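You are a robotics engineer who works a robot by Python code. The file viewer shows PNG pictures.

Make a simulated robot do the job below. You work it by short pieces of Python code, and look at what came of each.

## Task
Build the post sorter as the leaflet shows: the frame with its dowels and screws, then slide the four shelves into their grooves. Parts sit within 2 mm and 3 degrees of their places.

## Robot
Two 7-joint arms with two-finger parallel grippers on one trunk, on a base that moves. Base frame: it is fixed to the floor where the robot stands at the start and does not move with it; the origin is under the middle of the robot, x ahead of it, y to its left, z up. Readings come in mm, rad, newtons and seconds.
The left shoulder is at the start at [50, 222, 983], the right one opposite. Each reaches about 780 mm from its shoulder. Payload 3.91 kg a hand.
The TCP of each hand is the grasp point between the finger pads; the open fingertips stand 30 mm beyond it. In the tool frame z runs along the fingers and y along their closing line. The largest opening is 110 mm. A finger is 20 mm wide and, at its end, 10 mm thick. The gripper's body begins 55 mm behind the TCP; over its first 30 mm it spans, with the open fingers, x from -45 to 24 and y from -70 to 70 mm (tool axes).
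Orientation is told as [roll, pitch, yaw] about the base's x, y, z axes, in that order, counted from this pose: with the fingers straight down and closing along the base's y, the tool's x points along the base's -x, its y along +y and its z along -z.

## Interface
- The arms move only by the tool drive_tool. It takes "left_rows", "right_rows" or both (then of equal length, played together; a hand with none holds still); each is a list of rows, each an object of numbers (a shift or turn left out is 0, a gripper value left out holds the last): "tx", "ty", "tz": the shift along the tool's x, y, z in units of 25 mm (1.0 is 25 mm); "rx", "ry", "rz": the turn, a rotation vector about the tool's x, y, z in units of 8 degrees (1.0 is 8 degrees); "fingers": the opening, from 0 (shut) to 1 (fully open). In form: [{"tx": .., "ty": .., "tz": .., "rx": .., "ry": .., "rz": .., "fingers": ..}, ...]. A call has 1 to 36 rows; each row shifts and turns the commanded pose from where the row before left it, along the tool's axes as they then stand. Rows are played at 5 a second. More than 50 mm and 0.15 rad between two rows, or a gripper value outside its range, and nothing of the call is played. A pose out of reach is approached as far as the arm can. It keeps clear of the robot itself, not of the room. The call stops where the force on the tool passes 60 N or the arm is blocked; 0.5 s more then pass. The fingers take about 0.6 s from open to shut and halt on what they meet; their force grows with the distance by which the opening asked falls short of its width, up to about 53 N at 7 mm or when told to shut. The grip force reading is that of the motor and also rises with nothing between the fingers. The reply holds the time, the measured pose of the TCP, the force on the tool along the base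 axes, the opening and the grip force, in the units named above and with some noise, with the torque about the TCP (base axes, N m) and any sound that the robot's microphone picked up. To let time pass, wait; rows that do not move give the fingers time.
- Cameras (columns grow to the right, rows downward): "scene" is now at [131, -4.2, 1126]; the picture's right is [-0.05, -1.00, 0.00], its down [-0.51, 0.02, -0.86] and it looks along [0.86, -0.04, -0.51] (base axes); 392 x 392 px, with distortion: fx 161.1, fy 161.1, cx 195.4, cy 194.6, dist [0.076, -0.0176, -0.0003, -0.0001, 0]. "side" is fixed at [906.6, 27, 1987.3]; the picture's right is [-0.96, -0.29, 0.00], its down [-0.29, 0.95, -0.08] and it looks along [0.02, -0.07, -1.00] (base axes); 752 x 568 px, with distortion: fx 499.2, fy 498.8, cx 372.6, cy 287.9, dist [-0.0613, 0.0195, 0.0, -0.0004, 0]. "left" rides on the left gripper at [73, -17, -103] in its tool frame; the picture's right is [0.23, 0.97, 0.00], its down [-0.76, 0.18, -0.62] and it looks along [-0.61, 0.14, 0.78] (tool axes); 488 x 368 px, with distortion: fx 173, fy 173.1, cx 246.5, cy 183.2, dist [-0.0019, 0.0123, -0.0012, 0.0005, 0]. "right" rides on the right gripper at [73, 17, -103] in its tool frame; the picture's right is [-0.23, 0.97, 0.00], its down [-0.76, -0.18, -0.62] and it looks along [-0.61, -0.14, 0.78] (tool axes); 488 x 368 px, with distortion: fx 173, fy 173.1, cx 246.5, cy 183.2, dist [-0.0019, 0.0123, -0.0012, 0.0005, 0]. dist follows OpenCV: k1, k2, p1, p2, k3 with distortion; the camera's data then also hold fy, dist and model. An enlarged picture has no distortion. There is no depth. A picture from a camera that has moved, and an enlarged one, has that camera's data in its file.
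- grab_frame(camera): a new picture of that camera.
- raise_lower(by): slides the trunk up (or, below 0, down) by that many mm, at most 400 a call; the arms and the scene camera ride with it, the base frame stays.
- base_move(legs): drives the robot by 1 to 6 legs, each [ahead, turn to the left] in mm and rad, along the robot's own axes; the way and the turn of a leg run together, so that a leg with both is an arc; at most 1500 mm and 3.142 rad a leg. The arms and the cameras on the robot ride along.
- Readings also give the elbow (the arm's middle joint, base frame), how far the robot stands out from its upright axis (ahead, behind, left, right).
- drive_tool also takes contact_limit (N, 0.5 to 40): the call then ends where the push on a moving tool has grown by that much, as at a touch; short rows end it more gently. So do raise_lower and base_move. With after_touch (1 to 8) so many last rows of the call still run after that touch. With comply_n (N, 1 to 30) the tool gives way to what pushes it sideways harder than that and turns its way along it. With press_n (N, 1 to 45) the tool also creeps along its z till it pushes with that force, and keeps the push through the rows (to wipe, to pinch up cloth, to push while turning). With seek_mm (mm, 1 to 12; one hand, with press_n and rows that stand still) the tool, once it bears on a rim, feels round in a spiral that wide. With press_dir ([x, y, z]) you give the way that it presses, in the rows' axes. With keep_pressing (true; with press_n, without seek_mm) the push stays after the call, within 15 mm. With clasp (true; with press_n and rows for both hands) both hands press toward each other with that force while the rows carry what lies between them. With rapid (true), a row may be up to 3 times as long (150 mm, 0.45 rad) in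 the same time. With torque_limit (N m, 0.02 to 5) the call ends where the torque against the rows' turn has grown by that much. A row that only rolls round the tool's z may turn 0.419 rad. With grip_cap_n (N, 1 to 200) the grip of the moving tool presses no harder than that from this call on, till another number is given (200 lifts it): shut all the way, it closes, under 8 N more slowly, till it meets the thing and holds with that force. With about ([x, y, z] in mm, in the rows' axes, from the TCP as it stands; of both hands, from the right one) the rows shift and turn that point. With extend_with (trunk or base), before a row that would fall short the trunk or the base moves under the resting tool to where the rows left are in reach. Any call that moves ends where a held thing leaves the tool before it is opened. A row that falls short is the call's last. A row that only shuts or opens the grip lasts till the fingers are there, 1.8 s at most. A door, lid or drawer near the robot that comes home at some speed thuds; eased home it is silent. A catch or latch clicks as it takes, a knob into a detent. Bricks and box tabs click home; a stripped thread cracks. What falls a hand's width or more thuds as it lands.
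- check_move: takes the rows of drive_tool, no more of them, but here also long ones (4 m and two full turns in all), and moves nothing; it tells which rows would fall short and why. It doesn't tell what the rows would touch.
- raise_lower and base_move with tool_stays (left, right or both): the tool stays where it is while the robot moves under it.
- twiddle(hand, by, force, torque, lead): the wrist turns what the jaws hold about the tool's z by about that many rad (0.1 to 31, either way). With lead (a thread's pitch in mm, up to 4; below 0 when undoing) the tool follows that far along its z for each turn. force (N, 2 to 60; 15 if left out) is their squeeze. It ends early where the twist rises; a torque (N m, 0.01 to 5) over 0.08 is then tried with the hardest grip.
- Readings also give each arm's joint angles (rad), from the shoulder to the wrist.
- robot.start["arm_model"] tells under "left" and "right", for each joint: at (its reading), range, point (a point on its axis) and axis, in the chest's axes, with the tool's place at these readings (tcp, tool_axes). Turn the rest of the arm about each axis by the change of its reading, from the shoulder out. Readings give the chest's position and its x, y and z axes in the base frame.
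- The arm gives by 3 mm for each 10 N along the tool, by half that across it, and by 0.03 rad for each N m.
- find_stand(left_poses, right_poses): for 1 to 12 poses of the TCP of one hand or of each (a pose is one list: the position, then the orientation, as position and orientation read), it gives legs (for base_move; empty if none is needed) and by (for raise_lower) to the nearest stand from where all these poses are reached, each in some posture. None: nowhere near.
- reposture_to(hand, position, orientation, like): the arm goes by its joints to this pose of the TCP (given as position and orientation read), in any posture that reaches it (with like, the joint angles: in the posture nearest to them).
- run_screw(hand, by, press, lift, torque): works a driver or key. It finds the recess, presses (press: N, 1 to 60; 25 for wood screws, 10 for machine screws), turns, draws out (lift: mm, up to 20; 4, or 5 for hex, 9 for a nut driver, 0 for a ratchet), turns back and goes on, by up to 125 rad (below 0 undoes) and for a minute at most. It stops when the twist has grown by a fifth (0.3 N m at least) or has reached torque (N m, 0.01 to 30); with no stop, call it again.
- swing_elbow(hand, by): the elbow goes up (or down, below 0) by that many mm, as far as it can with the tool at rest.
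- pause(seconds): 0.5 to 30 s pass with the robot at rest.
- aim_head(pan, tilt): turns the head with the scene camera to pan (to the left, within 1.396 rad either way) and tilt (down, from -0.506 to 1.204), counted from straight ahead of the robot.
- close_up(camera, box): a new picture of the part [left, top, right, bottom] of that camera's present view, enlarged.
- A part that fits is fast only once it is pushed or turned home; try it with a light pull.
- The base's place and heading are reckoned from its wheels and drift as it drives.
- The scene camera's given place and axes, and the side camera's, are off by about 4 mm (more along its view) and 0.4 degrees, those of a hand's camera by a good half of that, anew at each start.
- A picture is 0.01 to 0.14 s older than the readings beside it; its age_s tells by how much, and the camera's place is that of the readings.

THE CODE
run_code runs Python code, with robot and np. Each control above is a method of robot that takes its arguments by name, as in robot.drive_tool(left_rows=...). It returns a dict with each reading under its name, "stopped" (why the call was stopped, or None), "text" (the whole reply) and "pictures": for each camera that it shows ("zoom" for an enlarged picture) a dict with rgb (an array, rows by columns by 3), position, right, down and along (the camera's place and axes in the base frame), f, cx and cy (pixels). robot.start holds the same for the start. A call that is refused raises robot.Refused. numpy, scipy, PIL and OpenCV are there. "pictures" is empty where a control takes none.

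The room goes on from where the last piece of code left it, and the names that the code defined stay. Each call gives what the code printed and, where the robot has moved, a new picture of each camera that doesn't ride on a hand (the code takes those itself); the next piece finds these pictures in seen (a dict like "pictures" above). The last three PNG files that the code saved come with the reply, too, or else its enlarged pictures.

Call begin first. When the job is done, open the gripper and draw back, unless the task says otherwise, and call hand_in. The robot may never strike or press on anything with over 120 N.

Request:
begin()

```text
The code runs in /workdir/runs/start0.
t: 0.0
left_position: [360.4, 182.2, 1046.1]
left_orientation: [0.0, 0.0, 0.001]
left_ft_force: [0.8, 0.0, -0.3]
left_torque: [-0.02, -0.02, 0.0]
left_grip_width: 110.0
left_grip_force: 0.0
left_joint angles: [2.112, 0.754, -1.382, 1.766, 2.112, -2.011, 1.175]
left_elbow: [244.1, 412.3, 1106.6]
right_position: [316.2, -128.6, 1059.2]
right_orientation: [0.002, 0.001, -0.001]
right_ft_force: [0.0, -0.1, 0.3]
right_torque: [0.04, 0.01, 0.01]
right_grip_width: 110.0
right_grip_force: 0.0
right_joint angles: [2.093, 0.62, -1.244, 1.836, -0.935, 2.011, -1.703]
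right_elbow: [265.9, -380.4, 1115.2]
trunk travel left (down, up): [-225.0, 257.0]
robot x, y, heading: [0.7, -1.4, 0.0]
stands out: [405.0, 293.0, 478.0, 446.0]
chest position: [-0.3, 0.2, 983.5]
chest axes: [[1.0, 0.0, 0.0], [0.0, 1.0, 0.0], [0.0, 0.0, 1.0]]
head pan, tilt: [-0.047, 0.541]
at 0 s; pictures: scene, side
```

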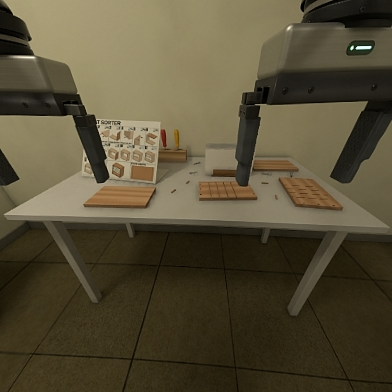

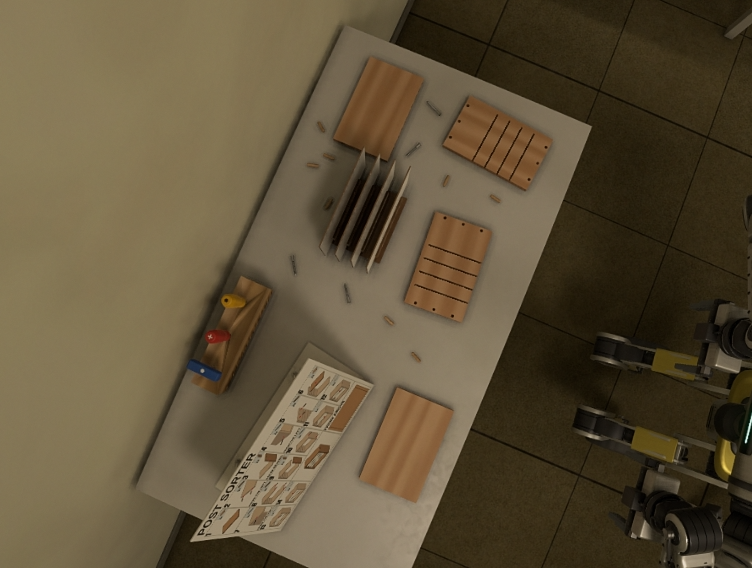

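```python
import pprint
s=robot.start
print(s.keys())
for k,v in s.items():
    if k not in('pictures','text'): print(k,v)
for c,p in s['pictures'].items():
    print(c,{k:v for k,v in p.items() if k!='rgb'})
r=robot.close_up(camera='scene',box=[76,112,166,192])
from PIL import Image
Image.fromarray(r['pictures']['zoom']['rgb']).save('a.png')
print(r['text'])
r=robot.close_up(camera='side',box=[180,340,390,555])
Image.fromarray(r['pictures']['zoom']['rgb']).save('b.png')
print({k:v for k,v in r['pictures']['zoom'].items() if k!='rgb'})
```

```text
dict_keys(['stopped', 'text', 't', 'left_position', 'left_orientation', 'left_ft_force', 'left_torque', 'left_grip_width', 'left_grip_force', 'left_joint angles', 'left_elbow', 'right_position', 'right_orientation', 'right_ft_force', 'right_torque', 'right_grip_width', 'right_grip_force', 'right_joint angles', 'right_elbow', 'trunk travel left (down, up)', 'robot x, y, heading', 'stands out', 'chest position', 'chest axes', 'head pan, tilt', 'pictures', 'arm_model'])
stopped None
t 0.0
left_position [360.4, 182.2, 1046.1]
left_orientation [0.0, 0.0, 0.001]
left_ft_force [0.8, 0.0, -0.3]
left_torque [-0.02, -0.02, 0.0]
left_grip_width 110.0
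left_grip_force 0.0
left_joint angles [2.112, 0.754, -1.382, 1.766, 2.112, -2.011, 1.175]
left_elbow [244.1, 412.3, 1106.6]
right_position [316.2, -128.6, 1059.2]
right_orientation [0.002, 0.001, -0.001]
right_ft_force [0.0, -0.1, 0.3]
right_torque [0.04, 0.01, 0.01]
right_grip_width 110.0
right_grip_force 0.0
right_joint angles [2.093, 0.62, -1.244, 1.836, -0.935, 2.011, -1.703]
right_elbow [265.9, -380.4, 1115.2]
trunk travel left (down, up) [-225.0, 257.0]
robot x, y, heading [0.7, -1.4, 0.0]
stands out [405.0, 293.0, 478.0, 446.0]
chest position [-0.3, 0.2, 983.5]
chest axes [[1.0, 0.0, 0.0], [0.0, 1.0, 0.0], [0.0, 0.0, 1.0]]
head pan, tilt [-0.047, 0.541]
arm_model {'left': {'at': [2.1122, 0.75451, -1.3816, 1.76558, 2.11255, -2.0101, 1.17478], 'range': [[-1.15192, 2.96706], [-0.40143, 2.56563], [-2.56563, 2.56563], [0.03491, 2.51327], [-2.86234, 2.86234], [-2.00713, 2.00713], [-3.00197, 3.00197]], 'point': [[50.0, 157.8, 0.0], [50.0, 222.2, 0.0], [105.8, 283.4, 33.5], [245.4, 411.7, 121.9], [291.8, 345.5, 170.4], [360.2, 182.0, 253.8], [360.2, 182.0, 198.8]], 'axis': [[0.0, -1.0, 0.0], [-0.5153, 0.0, 0.857], [-0.6245, -0.6849, -0.3755], [0.6165, -0.137, -0.7753], [-0.3496, 0.8347, -0.4255], [-0.9224, -0.3863, 0.0], [-0.0001, 0.0002, 1.0]], 'slides': [False, False, False, False, False, False, False], 'tcp': [360.2, 182.0, 63.8], 'tool_axes': [[-1.0, -0.0005, -0.0001], [-0.0005, 1.0, -0.0002], [0.0001, -0.0002, -1.0]]}, 'right': {'at': [2.09282, 0.62012, -1.2439, 1.83644, -0.9355, 2.00992, -1.70414], 'range': [[-1.15192, 2.96706], [-0.40143, 2.56563], [-2.56563, 2.56563], [0.03491, 2.51327], [-2.86234, 2.86234], [-2.00713, 2.00713], [-3.00197, 3.00197]], 'point': [[50.0, -157.8, 0.0], [50.0, -222.2, 0.0], [113.0, -274.1, 36.2], [266.3, -379.8, 131.8], [292.7, -304.3,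 181.9], [316.3, -128.8, 265.5], [316.3, -128.7, 210.5]], 'axis': [[0.0, -1.0, 0.0], [0.4986, 0.0, -0.8668], [0.7055, -0.5811, 0.4058], [-0.634, -0.2614, 0.7279], [0.1206, 0.8963, 0.4268], [-0.9911, 0.1334, -0.0001], [0.0003, 0.0018, -1.0]], 'slides': [False, False, False, False, False, False, False], 'tcp': [316.3, -128.5, 75.5], 'tool_axes': [[-1.0, 0.0004, -0.0003], [0.0004, 1.0, 0.0018], [0.0003, 0.0018, -1.0]]}}
scene {'position': array([ 131. ,   -4.2, 1126. ]), 'right': array([-0.0463, -0.9989,  0.    ]), 'down': array([-0.5139,  0.0238, -0.8575]), 'along': array([ 0.8566, -0.0397, -0.5144]), 'f': 161.1, 'cx': 195.4, 'cy': 194.6, 'fy': 161.1, 'dist': array([ 0.076 , -0.0176, -0.0003, -0.0001,  0.    ]), 'model': 'radial', 'age_s': 0.049}
right {'position': array([ 242.3, -111.1, 1161.1]), 'right': array([0.2284, 0.9736, 0.003 ]), 'down': array([ 0.7616, -0.1805,  0.6223]), 'along': array([ 0.6065, -0.1398, -0.7827]), 'f': 173.0, 'cx': 246.5, 'cy': 183.2, 'fy': 173.1, 'dist': array([-0.0019,  0.0123, -0.0012,  0.0005,  0.    ]), 'model': 'radial', 'age_s': 0.027}
left {'position': array([ 287.7,  166. , 1149.5]), 'right': array([-2.275e-01,  9.738e-01, -3.000e-04]), 'down': array([0.7611, 0.1779, 0.6237]), 'along': array([ 0.6074,  0.1417, -0.7816]), 'f': 173.0, 'cx': 246.5, 'cy': 183.2, 'fy': 173.1, 'dist': array([-0.0019,  0.0123, -0.0012,  0.0005,  0.    ]), 'model': 'radial', 'age_s': 0.031}
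side {'position': array([ 906.6,   27. , 1987.3]), 'right': array([-0.9577, -0.2879,  0.    ]), 'down': array([-0.287 ,  0.9548, -0.0776]), 'along': array([ 0.0223, -0.0743, -0.997 ]), 'f': 499.2, 'cx': 372.6, 'cy': 287.9, 'fy': 498.8, 'dist': array([-0.0613,  0.0195,  0.    , -0.0004,  0.    ]), 'model': 'radial', 'age_s': 0.044}
4.53 times; it has an f, cx and cy of its own
{'position': array([ 906.6,   27. , 1987.3]), 'right': array([-0.9577, -0.2879,  0.    ]), 'down': array([-0.287 ,  0.9548, -0.0776]), 'along': array([ 0.0223, -0.0743, -0.997 ]), 'f': 1277.8, 'cx': 605.5, 'cy': -133.7, 'age_s': 0.044}
at 0 s; pictures: a.png, b.png
```

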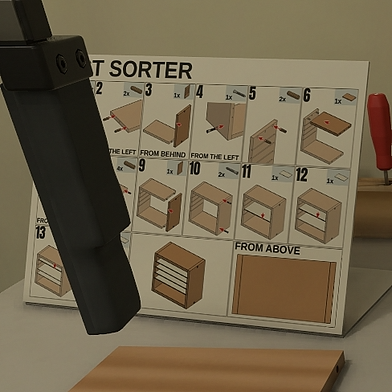

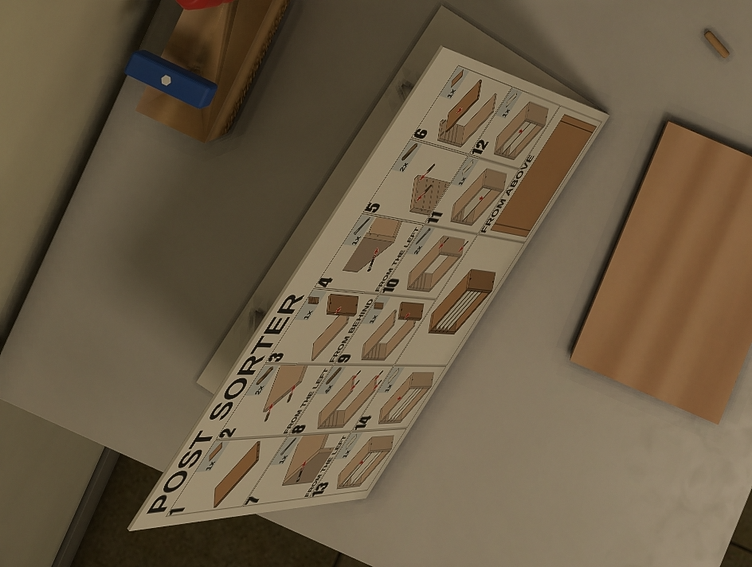

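```python
helpers = r'''
import numpy as np, cv2
from PIL import Image, ImageDraw
from scipy.spatial.transform import Rotation as Rot
np.set_printoptions(precision=2,suppress=True,linewidth=160)
R0=np.diag([-1.,1,-1])
A=lambda *a: np.array(a,float)
def o2R(o): return Rot.from_euler('xyz',o).as_matrix()@R0
def R2o(R): return Rot.from_matrix(R@R0.T).as_euler('xyz')
def unit(v): v=np.array(v,float); return v/np.linalg.norm(v)
def ray(p,uv):
    uv=np.array(uv,float).reshape(-1,1,2)
    K=np.array([[p['f'],0,p['cx']],[0,p.get('fy',p['f']),p['cy']],[0,0,1]])
    d=p.get('dist'); d=np.zeros(5) if d is None else np.array(d,float)
    n=cv2.undistortPointsIter(uv,K,d,None,None,(cv2.TERM_CRITERIA_COUNT|cv2.TERM_CRITERIA_EPS,50,1e-9)).reshape(-1,2)
    M=camR(p)
    v=np.c_[n,np.ones(len(n))]@M.T
    v/=np.linalg.norm(v,axis=1)[:,None]
    return v if len(v)>1 else v[0]
def camR(p):
    M=np.array([p['right'],p['down'],p['along']],float).T
    U,S,Vt=np.linalg.svd(M); return U@Vt
def proj(p,P):
    P=np.array(P,float).reshape(-1,3)
    q=(P-np.array(p['position']))@camR(p)
    K=np.array([[p['f'],0,p['cx']],[0,p.get('fy',p['f']),p['cy']],[0,0,1]])
    d=p.get('dist'); d=np.zeros(5) if d is None else np.array(d,float)
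    uv,_=cv2.projectPoints(q.reshape(-1,1,3),np.zeros(3),np.zeros(3),K,d)
    uv=uv.reshape(-1,2); return uv if len(uv)>1 else uv[0]
def onz(p,uv,z):
    v=np.atleast_2d(ray(p,uv)); o=np.array(p['position'],float)
    t=(z-o[2])/v[:,2]; P=o+v*t[:,None]
    return P if len(P)>1 else P[0]
def onplane(p,uv,p0,n):
    v=np.atleast_2d(ray(p,uv)); o=np.array(p['position'],float); n=np.array(n,float)
    t=((np.array(p0)-o)@n)/(v@n); P=o+v*t[:,None]
    return P if len(P)>1 else P[0]
def tri(*obs):
    M=np.zeros((3,3));b=np.zeros(3)
    for p,uv in obs:
        v=ray(p,uv);Q=np.eye(3)-np.outer(v,v);M+=Q;b+=Q@np.array(p['position'])
    X=np.linalg.solve(M,b)
    return X,[round(float(np.linalg.norm(np.cross(X-np.array(p['position']),ray(p,uv)))),2) for p,uv in obs]
def save(p,name,scale=1,gain=1.0):
    a=p['rgb'] if isinstance(p,dict) else p
    a=np.clip(a.astype(float)*gain,0,255).astype(np.uint8)
    im=Image.fromarray(a)
    if scale!=1: im=im.resize((int(im.width*scale),int(im.height*scale)),Image.LANCZOS)
    im.save(name)
'''
open('helpers.py','w').write(helpers); exec(helpers)
sc=s['pictures']['scene']; sd=s['pictures']['side']
print('table corner right-front',tri((sc,(390,227)),(sd,(591,127))))
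print('left panel',tri((sc,(83,204)),(sd,(416,501))), tri((sc,(146,206)),(sd,(453,411))))
print('mid panel',tri((sc,(199,197)),(sd,(461,321))), tri((sc,(257,197)),(sd,(491,230))))
save(s['pictures']['left'],'a.png',2);save(s['pictures']['right'],'b.png',2)
r=robot.close_up(camera='side',box=[290,40,570,330]); save(r['pictures']['zoom'],'c.png',1.3,1.3)
```

```text
table corner right-front (array([ 512.93, -627.3 ,  761.06]), [3.39, 3.39])
left panel (array([684.  , 402.09, 763.2 ]), [3.58, 3.58]) (array([660.74, 165.83, 761.23]), [1.11, 1.11])
mid panel (array([704.04, -47.04, 769.76]), [1.16, 1.16]) (array([ 693.98, -286.62,  769.09]), [0.16, 0.16])
at 0 s; pictures: a.png, b.png, c.png
```

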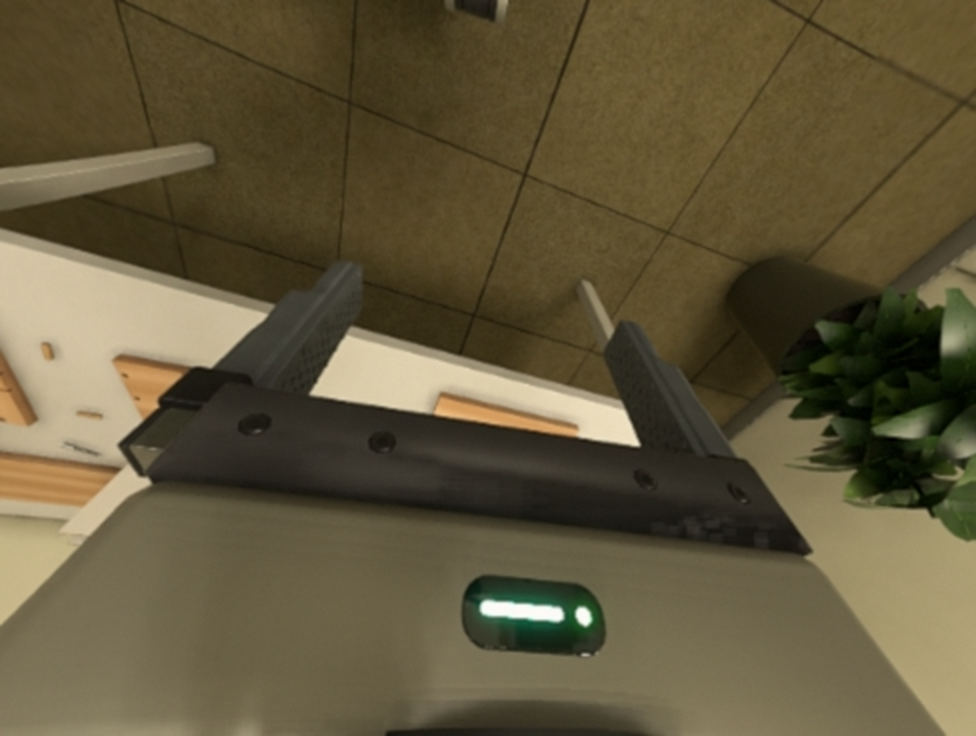

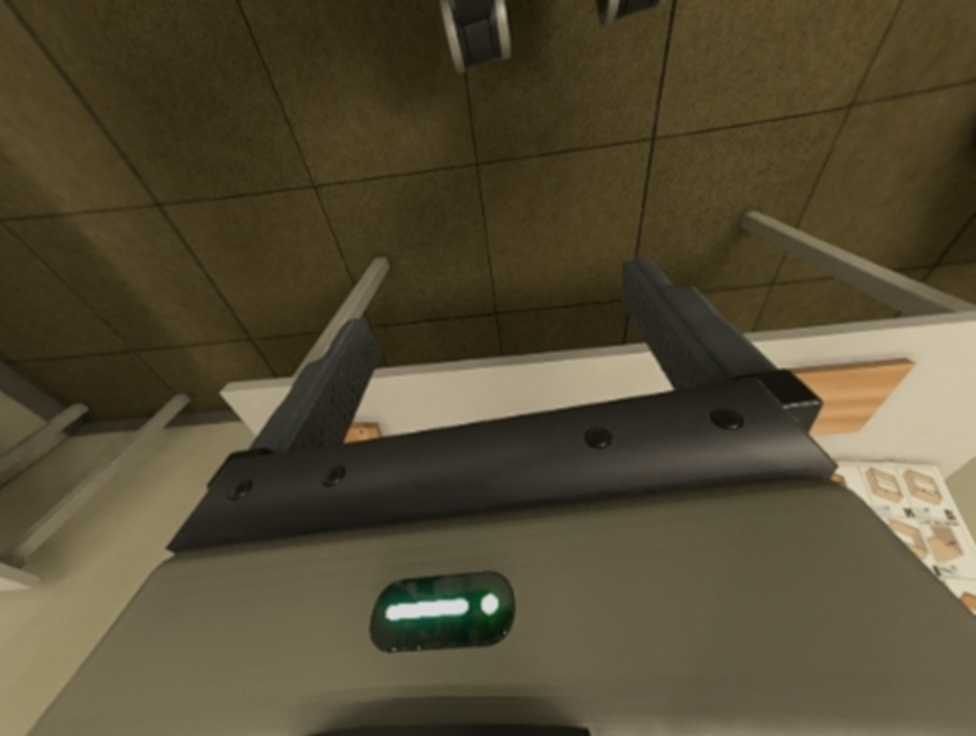

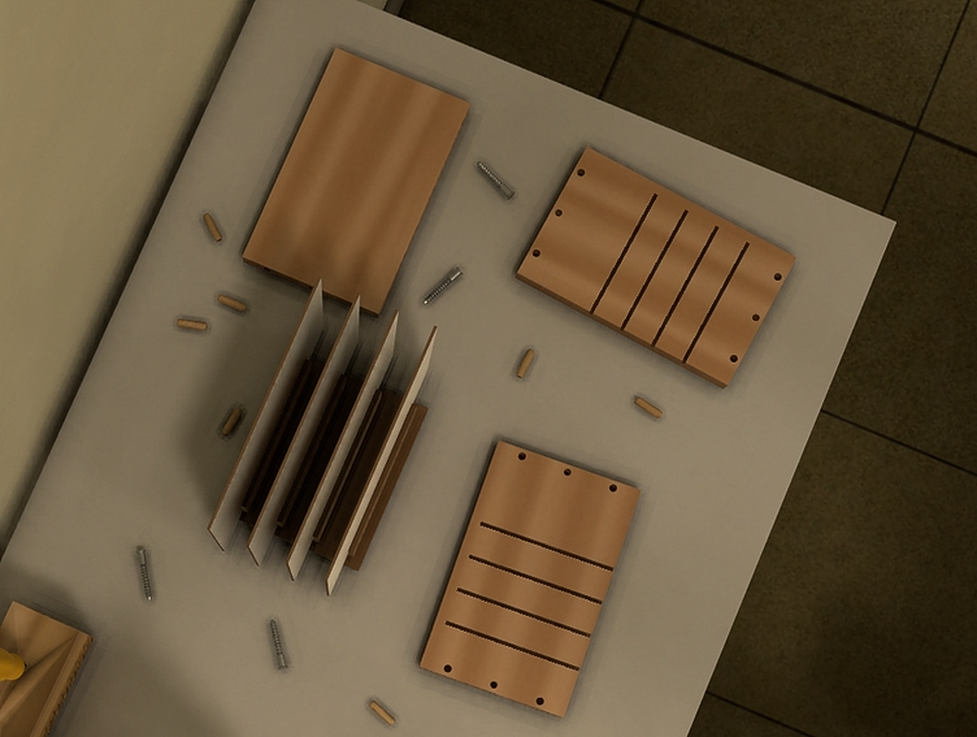

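```python
helpers2 = r'''
ST={}
def upd(r):
    for k,v in r.items():
        if k not in('pictures',): ST[k]=v
    return r
def pos(h): return np.array(ST[h+'_position'],float)
def ori(h): return o2R(ST[h+'_orientation'])
def frc(h): return np.array(ST[h+'_ft_force'],float)
def trq(h): return np.array(ST[h+'_torque'],float)
def brief(h=None):
    for k in ([h] if h else ['left','right']):
        print(k,'p',pos(k),'o',np.round(ST[k+'_orientation'],3).tolist(),'F',frc(k),'T',trq(k),'w',ST[k+'_grip_width'],'g',ST[k+'_grip_force'],'t',ST['t'],'stop:',ST.get('stopped'))
def mkrows(p0,Ra,p1,Rb,step=40,astep=0.13,n=None,fingers=None):
    p0=np.array(p0,float);p1=np.array(p1,float)
    rv=Rot.from_matrix(Ra.T@Rb).as_rotvec()
    if n is None: n=max(1,int(np.ceil(max(np.linalg.norm(p1-p0)/step,np.linalg.norm(rv)/astep))))
    rows=[];R=Ra
    for i in range(n):
        d=R.T@((p1-p0)/n)/25; w=rv/n/np.radians(8)
        row=dict(tx=float(d[0]),ty=float(d[1]),tz=float(d[2]),rx=float(w[0]),ry=float(w[1]),rz=float(w[2]))
        if fingers is not None: row['fingers']=float(fingers)
        rows.append(row); R=R@Rot.from_rotvec(rv/n).as_matrix()
    return rows
def drive(h,rows,quiet=False,**kw):
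    for i in range(0,len(rows),36):
        r=upd(robot.drive_tool(**{h+'_rows':rows[i:i+36]},**kw))
        if r['stopped']:
            if not quiet: print('STOP',r['stopped'])
            break
    return r
def move(h,p=None,R=None,step=40,astep=0.13,fingers=None,n=None,quiet=False,**kw):
    p=pos(h) if p is None else np.array(p,float); R=ori(h) if R is None else R
    r=drive(h,mkrows(pos(h),ori(h),p,R,step,astep,n,fingers),quiet=quiet,**kw)
    e=pos(h)-p; ea=np.linalg.norm(Rot.from_matrix(ori(h).T@R).as_rotvec())
    if not quiet and (np.linalg.norm(e)>2.5 or ea>0.025): print('  !err',h,e,round(ea,3),'|',[l for l in r['text'].split('\n') if ':' not in l or 'short' in l][:3])
    return r
def rel(h,d,**kw): return move(h,pos(h)+np.array(d,float),**kw)
def chk(h,*wps):
    rows=[];p,R=pos(h),ori(h)
    for q,Q in wps:
        rows+=mkrows(p,R,q,Q,step=150,astep=0.5);p,R=np.array(q,float),Q
    r=robot.check_move(**{h+'_rows':rows}); print(r['text']); return r
def grip(h,w,**kw):
    return upd(robot.drive_tool(**{h+'_rows':[{'fingers':float(np.clip(w/110,0,1))}]},**kw))
def snap(c):
    r=robot.grab_frame(camera=c); return r['pictures'][c]
def zoom(c,box):
    r=robot.close_up(camera=c,box=[int(round(b)) for b in box]); return r['pictures']['zoom']
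def Rzy(z,y):
    z=unit(z); y=np.array(y,float); y=unit(y-z*(y@z)); return np.array([np.cross(y,z),y,z]).T
def Rzx(z,x):
    z=unit(z); x=np.array(x,float); x=unit(x-z*(x@z)); return np.array([x,np.cross(z,x),z]).T
def Rax(ax,deg): return Rot.from_rotvec(unit(ax)*np.radians(deg)).as_matrix()
def down(yawdeg=0): return Rax([0,0,1],yawdeg)@R0
'''
open('helpers2.py','w').write(helpers2); exec(helpers2)
upd(s)
r=move('left',[330,400,1130],down(0)); print(r['text'])
r=upd(robot.aim_head(pan=0.45,tilt=0.3))
p=snap('scene'); save(p,'a.png',2)
```

```text
!err left [  7.4 -42.4 -17.8] 0.005 | ['left hand out of reach, approached as far as the arm can: row 5 (row 5: joint 1, 6 at its end (1 is at the shoulder); short by 7.0 mm and 0.0 rad)']
t: 1.5
left_position: [337.4, 357.6, 1112.2]
left_orientation: [-0.005, -0.001, -0.002]
left_ft_force: [-0.2, 0.5, 0.3]
left_torque: [0.05, 0.05, 0.02]
left_grip_width: 110.0
left_grip_force: 0.0
left_joint angles: [2.962, 0.925, -2.391, 1.531, 2.265, -2.011, 0.433]
left_elbow: [99.1, 450.6, 1166.2]
left hand out of reach, approached as far as the arm can: row 5 (row 5: joint 1, 6 at its end (1 is at the shoulder); short by 7.0 mm and 0.0 rad)
right_position: [316.5, -128.6, 1059.2]
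right_orientation: [0.002, 0.001, -0.001]
right_ft_force: [0.5, -0.4, 0.6]
right_torque: [0.04, 0.0, -0.02]
right_grip_width: 110.0
right_grip_force: 0.0
right_joint angles: [2.093, 0.62, -1.244, 1.836, -0.935, 2.009, -1.703]
right_elbow: [265.9, -380.4, 1115.2]
left joints allow a turn about the tool's z of: [3.316, -2.443]
trunk travel left (down, up): [-225.0, 257.0]
robot x, y, heading: [0.7, -1.4, 0.0]
stands out: [382.0, 293.0, 522.0, 446.0]
chest position: [-0.2, 0.1, 983.8]
chest axes: [[1.0, 0.0, -0.0001], [0.0, 1.0, 0.0001], [0.0001, -0.0001, 1.0]]
head pan, tilt: [-0.047, 0.541]
at 3 s; pictures: scene, side, a.png
```

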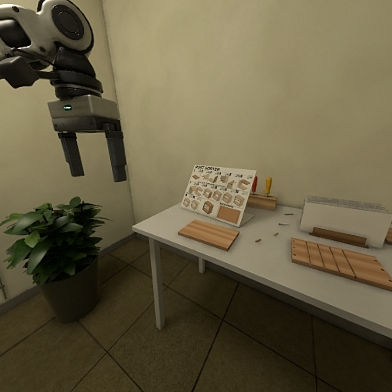

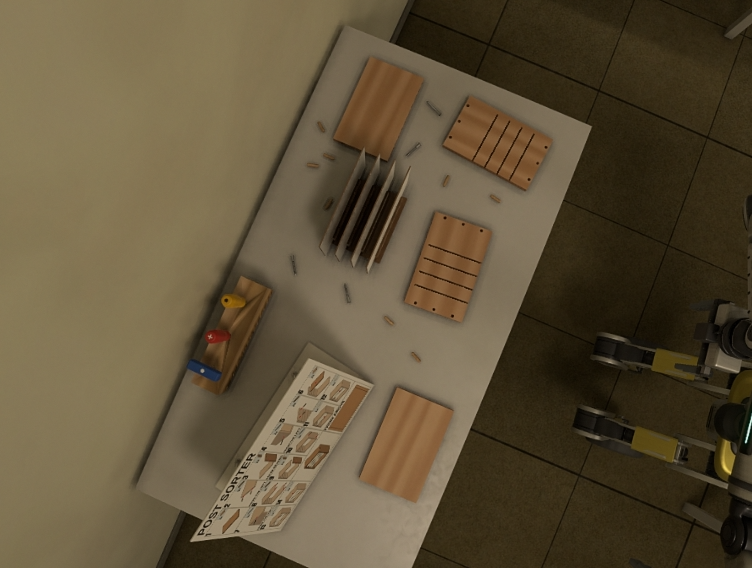

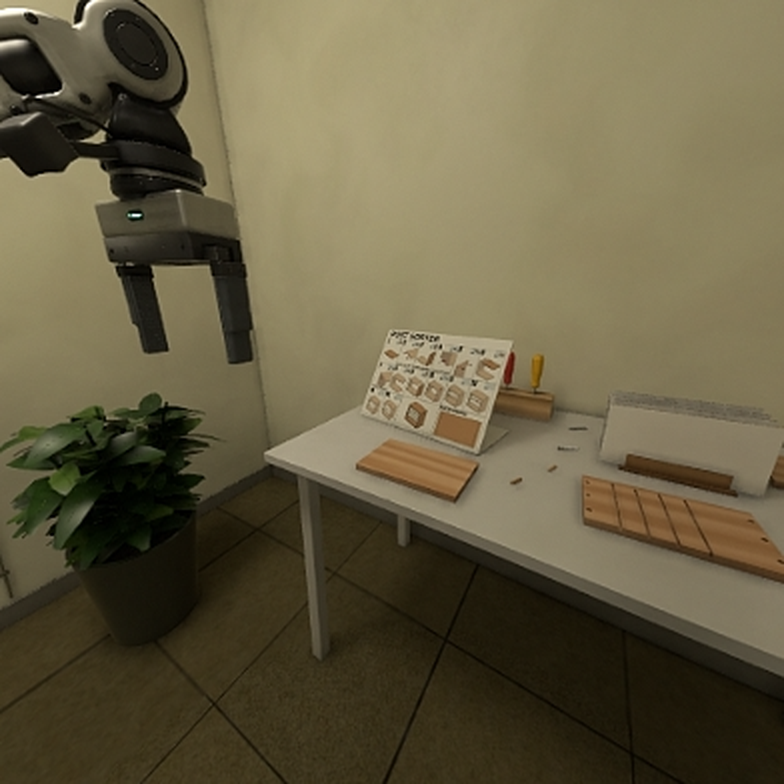

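```python
z=zoom('scene',[178,160,260,232]); save(z,'a.png',2.5,1.2)
print(z['rgb'].shape)
```

```text
(392, 392, 3)
at 3 s; pictures: a.png
```

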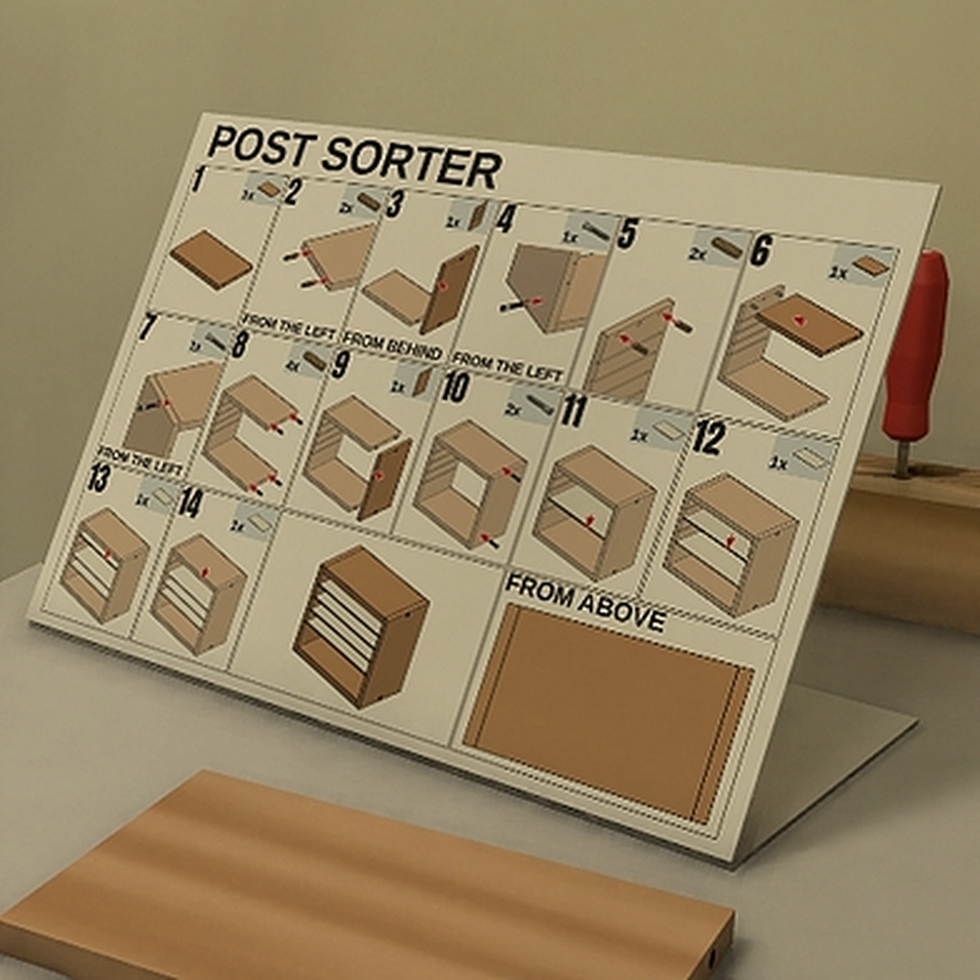

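```python
sd=seen['side']; sc2=seen['scene']
for nm,uv in dict(FR=(591,127),BR=(346,26),BL=(137,489),Fedge=(413,567)).items(): print(nm,onz(sd,uv,750))
def show(nm,uvs,z): print(nm); print(onz(sd,uvs,z))
show('panelL',[(398,386),(453,411),(416,501),(360,475)],765)
show('sideA',[(436,211),(491,230),(461,322),(404,301)],765)
show('sideB',[(471,97),(552,139),(525,190),(444,146)],765)
show('panelR',[(371,57),(423,78),(387,160),(334,137)],765)
show('dowels',[(416,356),(389,320),(495,198),(446,181),(321,127),(329,156),(312,165),(328,204)],754)
show('screws',[(347,293),(293,264),(414,149),(433,108)],754)
print('leaflet top',tri((sd,(191,541)),(sc2,(194.5,165))),tri((sd,(308,359)),(sc2,(256.5,170))))
print('leaflet bot',tri((sd,(373,384)),(sc2,(239,227))))
print('yellow',tri((sd,(231,301)),(sc2,(269,178))))
print('shelf front', tri((sd,(369,272)),(sc2,(305,201))))
z=zoom('side',[180,260,290,400]); save(z,'a.png',1.3,1.4)
z=zoom('scene',[230,160,300,230]); save(z,'b.png',2,1.2)
```

```text
FR [ 511.86 -630.05  750.  ]
BR [1200.79 -708.72  750.  ]
BL [1346.32  577.35  750.  ]
Fedge [644.77 557.11 750.  ]
panelL
[[806.21 146.86 765.  ]
 [661.24 166.49 765.  ]
 [686.01 398.14 765.  ]
 [832.85 377.34 765.  ]]
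sideA
[[ 838.01 -293.82  765.  ]
 [ 693.32 -287.52  765.  ]
 [ 702.52  -46.15  765.  ]
 [ 850.95  -55.39  765.  ]]
sideB
[[ 833.83 -606.57  765.  ]
 [ 605.68 -560.53  765.  ]
 [ 638.02 -411.12  765.  ]
 [ 864.73 -460.86  765.  ]]
panelR
[[1110.04 -635.91  765.  ]
 [ 965.69 -619.69  765.  ]
 [ 992.23 -383.93  765.  ]
 [1137.78 -403.03  765.  ]]
dowels
[[ 783.79   65.18  754.  ]
 [ 872.59   -0.45  754.  ]
 [ 703.5  -372.5   754.  ]
 [ 834.46 -378.5   754.  ]
 [1179.65 -422.83  754.  ]
 [1137.21 -355.36  754.  ]
 [1171.6  -320.51  754.  ]
 [1102.68 -235.57  754.  ]]
screws
[[ 991.27  -34.53  754.  ]
 [1141.31  -65.07  754.  ]
 [ 935.42 -435.29  754.  ]
 [ 919.07 -554.59  754.  ]]
leaflet top (array([1120.74,  523.54, 1015.91]), [2.22, 2.22]) (array([1007.58,  120.93, 1023.18]), [1.15, 1.15])
leaflet bot (array([865.6 , 159.11, 759.33]), [1.16, 1.16])
yellow (array([1205.06,   61.49,  950.66]), [0.34, 0.34])
shelf front (array([947.61, -89.33, 907.88]), [4.91, 4.91])
at 3 s; pictures: a.png, b.png
```

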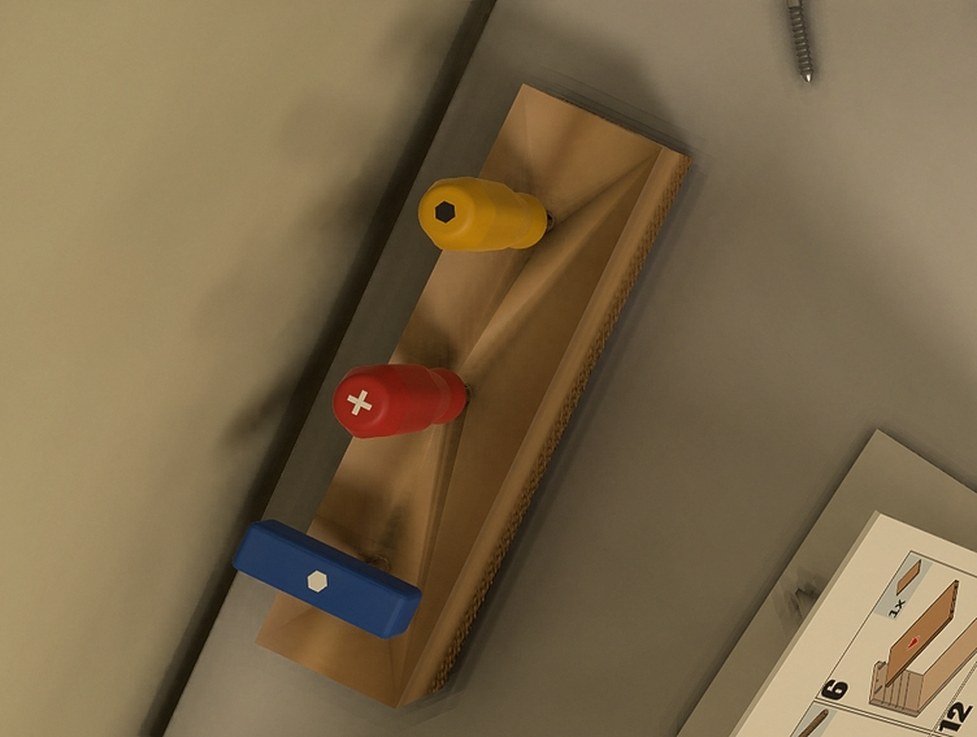

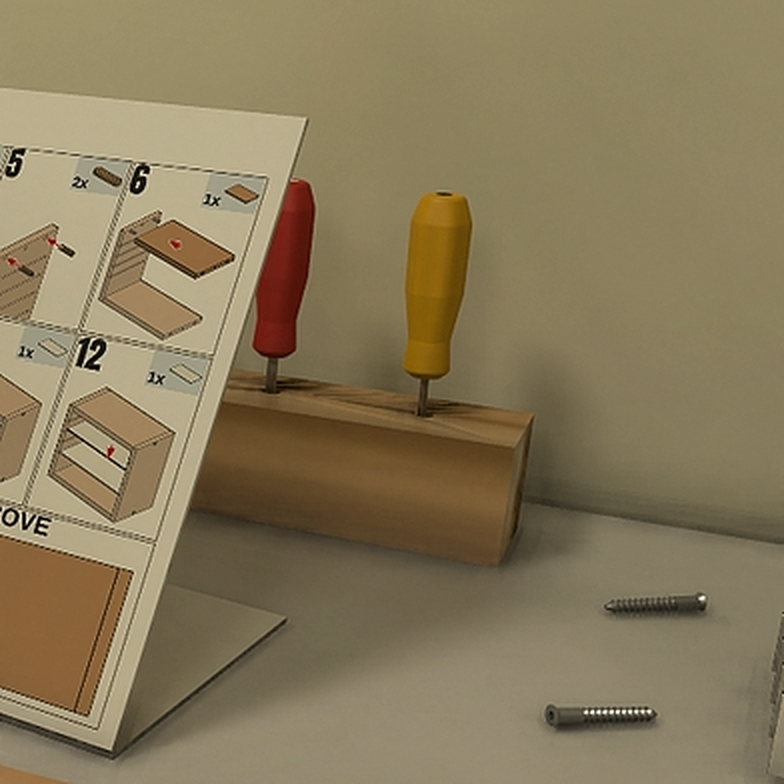

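```python
r=upd(robot.base_move(legs=[[0,-0.112],[120,0]])); print(r['text'])
move('left',[520,250,1060],down(-6.4))
brief()
print(robot.find_stand(right_poses=[[1180,-423,780,0,0,0]])['text'])
print(robot.find_stand(left_poses=[[1205,61,940,0,0,0]])['text'])
print(robot.find_stand(right_poses=[[1103,-236,780,0,0,0]])['text'])
p=snap('left'); save(p,'a.png',2)
```

```text
t: 4.8
left_position: [492.3, 304.6, 1111.2]
left_orientation: [-0.002, 0.0, -0.112]
left_ft_force: [-0.3, 0.4, 0.1]
left_torque: [-0.05, -0.03, 0.0]
left_grip_width: 110.0
left_grip_force: 0.1
left_joint angles: [2.958, 0.925, -2.388, 1.534, 2.262, -2.011, 0.436]
left_elbow: [268.0, 425.2, 1166.5]
right_position: [419.2, -176.1, 1058.8]
right_orientation: [0.003, 0.0, -0.112]
right_ft_force: [-0.9, 0.0, 0.0]
right_torque: [-0.03, 0.02, 0.02]
right_grip_width: 110.0
right_grip_force: 0.0
right_joint angles: [2.093, 0.62, -1.244, 1.838, -0.935, 2.009, -1.703]
right_elbow: [340.3, -420.6, 1117.3]
trunk travel left (down, up): [-225.0, 257.0]
robot x, y, heading: [118.5, -13.2, -0.111]
stands out: [383.0, 293.0, 523.0, 446.0]
chest position: [119.8, -13.0, 983.0]
chest axes: [[0.9937, -0.1119, -0.0003], [0.1119, 0.9937, 0.0], [0.0003, 0.0, 1.0]]
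head pan, tilt: [0.449, 0.3]
  !err left [ 3.4 -0.4  0.5] 0.0 | []
left p [ 523.4  249.6 1060.5] o [0.0, 0.0, -0.112] F [-0.4 -1.  -0.3] T [ 0.   -0.05  0.01] w 110.0 g 0.1 t 5.7 stop: None
right p [ 419.6 -176.2 1059.1] o [0.003, 0.0, -0.112] F [ 1.2  0.3 -0.1] T [0.02 0.   0.03] w 110.0 g 0.1 t 5.7 stop: None
legs: [[0.0, -0.738], [1115.0, 0.0], [0.0, 2.309]]
by: 0.0
legs: None
by: None
legs: [[0.0, -0.588], [270.4, 0.0], [0.0, 2.159]]
by: 0.0
at 6 s; pictures: scene, side, a.png
```

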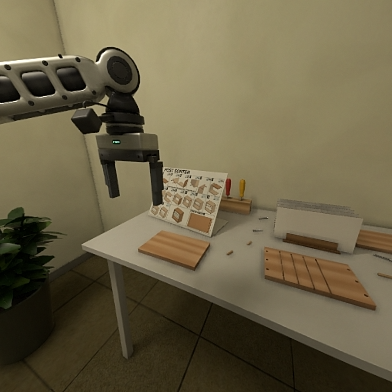

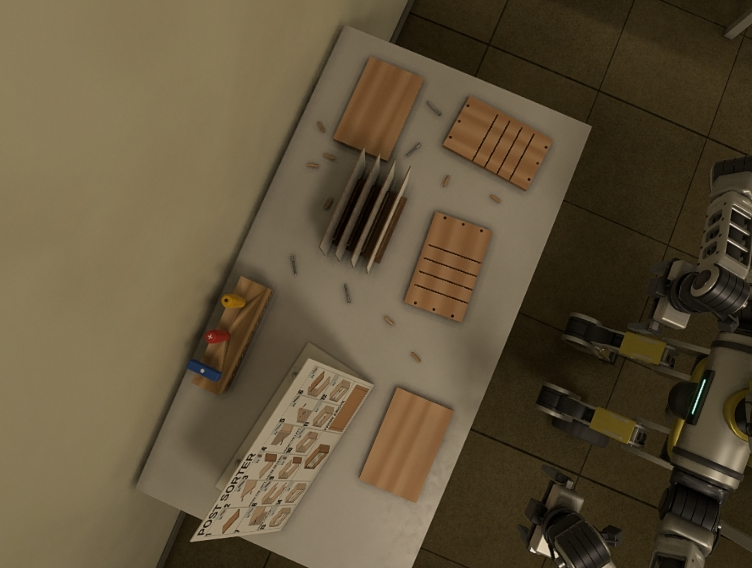

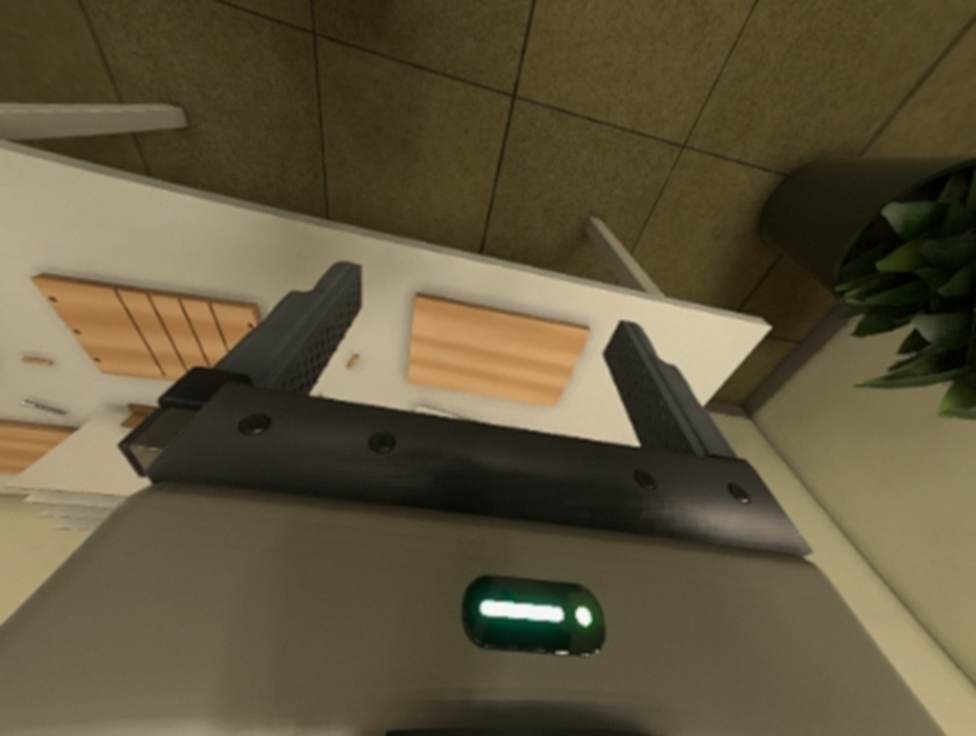

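```python
CAM={'left':A(73,-17,-103),'right':A(73,17,-103)}
Lc=A(993,341,888); Ln=unit([-0.84,0.236,0.487])
cam=Lc+Ln*340
d=-Ln
Rt=Rzx(d,[0,0,-1])
Rt=Rt@Rax([0,1,0],12)
print(Rt)
tcp=cam-Rt@CAM['left']; print(tcp)
chk('left',(tcp,Rt))
```

```text
[[-0.63  0.27  0.72]
 [ 0.18  0.96 -0.2 ]
 [-0.75  0.   -0.66]]
[ 832.69  403.7  1040.86]
every row is in reach
at 6 s; pictures: scene, side
```

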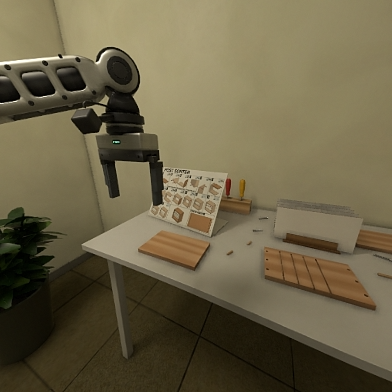

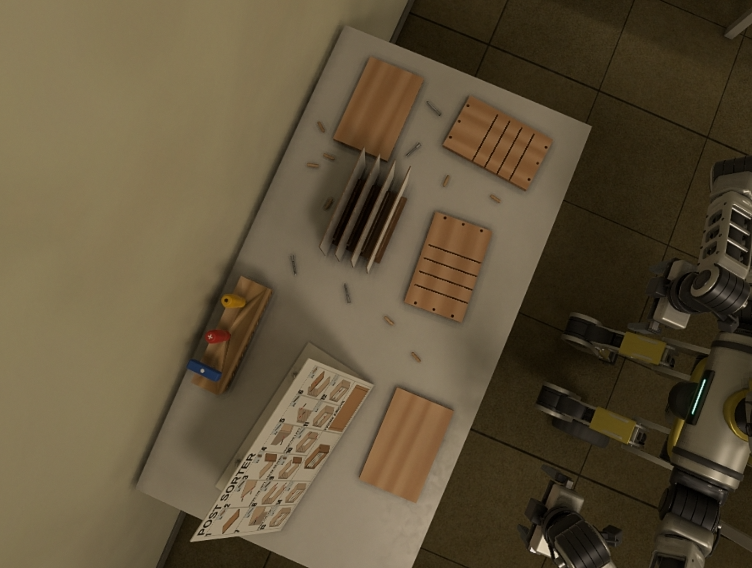

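```python
move('left',tcp,Rt); brief('left')
p=snap('left'); save(p['rgb'][::-1,::-1],'a.png',2)
```

```text
!err left [-1.59  4.1  -0.06] 0.009 | []
left p [ 831.1  407.8 1040.8] o [0.005, -0.845, -0.281] F [-0.4 -0.8  1.1] T [ 0.01 -0.01 -0.03] w 110.0 g 0.1 t 8.1 stop: None
at 8 s; pictures: scene, side, a.png
```

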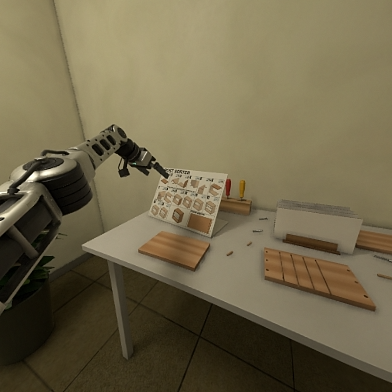

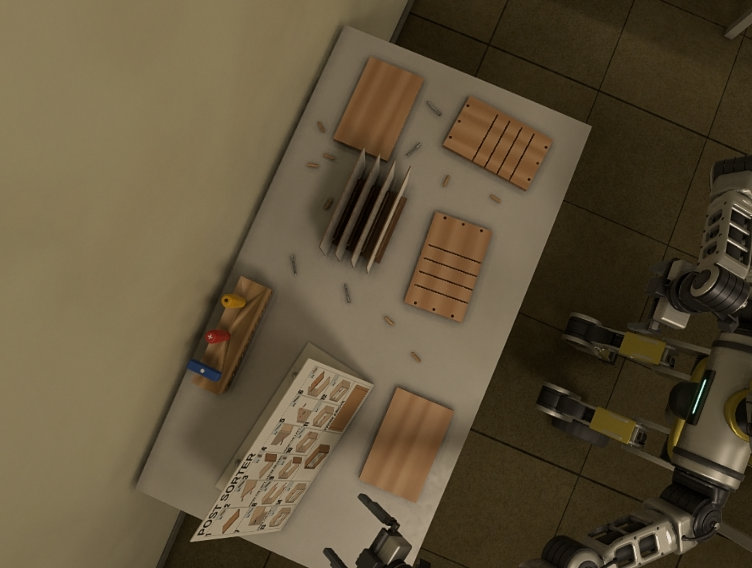

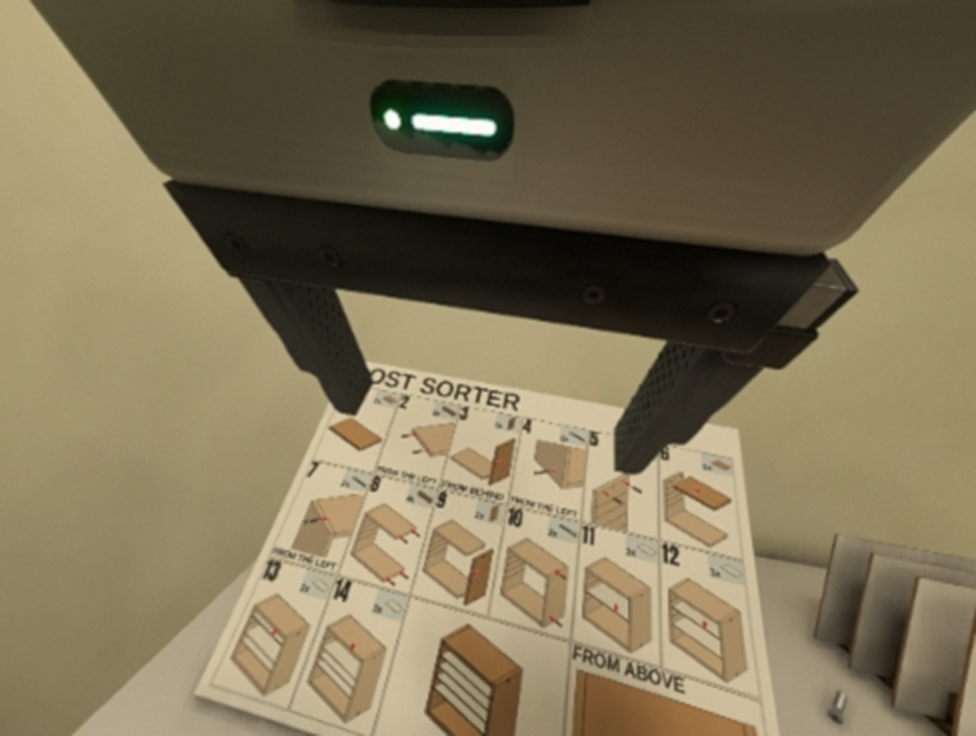

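```python
move('left',tcp+A(0,0,-15),Rt@Rax([0,1,0],9))
p=snap('left')
def rectify(pics,P0,ex,ey,W,H,ppm):
    gx,gy=np.meshgrid(np.arange(int(W*ppm))/ppm,np.arange(int(H*ppm))/ppm)
    P=np.array(P0)+gx[...,None]*np.array(ex)+gy[...,None]*np.array(ey)
    out=np.zeros(gx.shape+(3,),np.uint8)
    for q in pics:
        c=(P-np.array(q['position']))@camR(q)
        x=c[...,0]/c[...,2];y=c[...,1]/c[...,2]
        if q.get('dist') is not None:
            k1,k2,p1,p2,k3=q['dist'];r2=x*x+y*y;f=1+k1*r2+k2*r2*r2
            x,y=x*f+2*p1*x*y+p2*(r2+2*x*x),y*f+p1*(r2+2*y*y)+2*p2*x*y
        u=(x*q['f']+q['cx']).astype(np.float32);v=(y*q.get('fy',q['f'])+q['cy']).astype(np.float32)
        im=cv2.remap(q['rgb'],u,v,cv2.INTER_CUBIC)
        m=(u>1)&(v>1)&(u<q['rgb'].shape[1]-2)&(v<q['rgb'].shape[0]-2)&(c[...,2]>0)
        out[m]=im[m]
    return out
TL=A(1120.7,523.5,1016);TR=A(1007.6,120.9,1021);BR=A(865.6,159.1,759)
ex=unit(TR-TL);ey=BR-TR;ey=unit(ey-ex*(ey@ex))
pics=[]
for j in range(3):
  for i in range(4):
    c=[TL+ex*(i*105+a)+ey*(20+j*95+b) for a in(0,110) for b in (0,100)]
    uv=proj(p,c); b=[max(0,uv[:,0].min()),max(0,uv[:,1].min()),min(487,uv[:,0].max()),min(367,uv[:,1].max())]
    pics.append(zoom('left',b))
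im=rectify([p]+pics,TL,ex,ey,425,310,4)
save(im[:680,:900],'a.png',1.3);save(im[:680,800:],'b.png',1.3);save(im[440:,:],'c.png')
```

```text
!err left [-0.19  2.9  13.24] 0.15 | ['left hand out of reach, approached as far as the arm can: row 1 (row 1: the arm is stretched; short by 7.0 mm and 0.07 rad)']
at 9 s; pictures: scene, side, a.png, b.png, c.png
```

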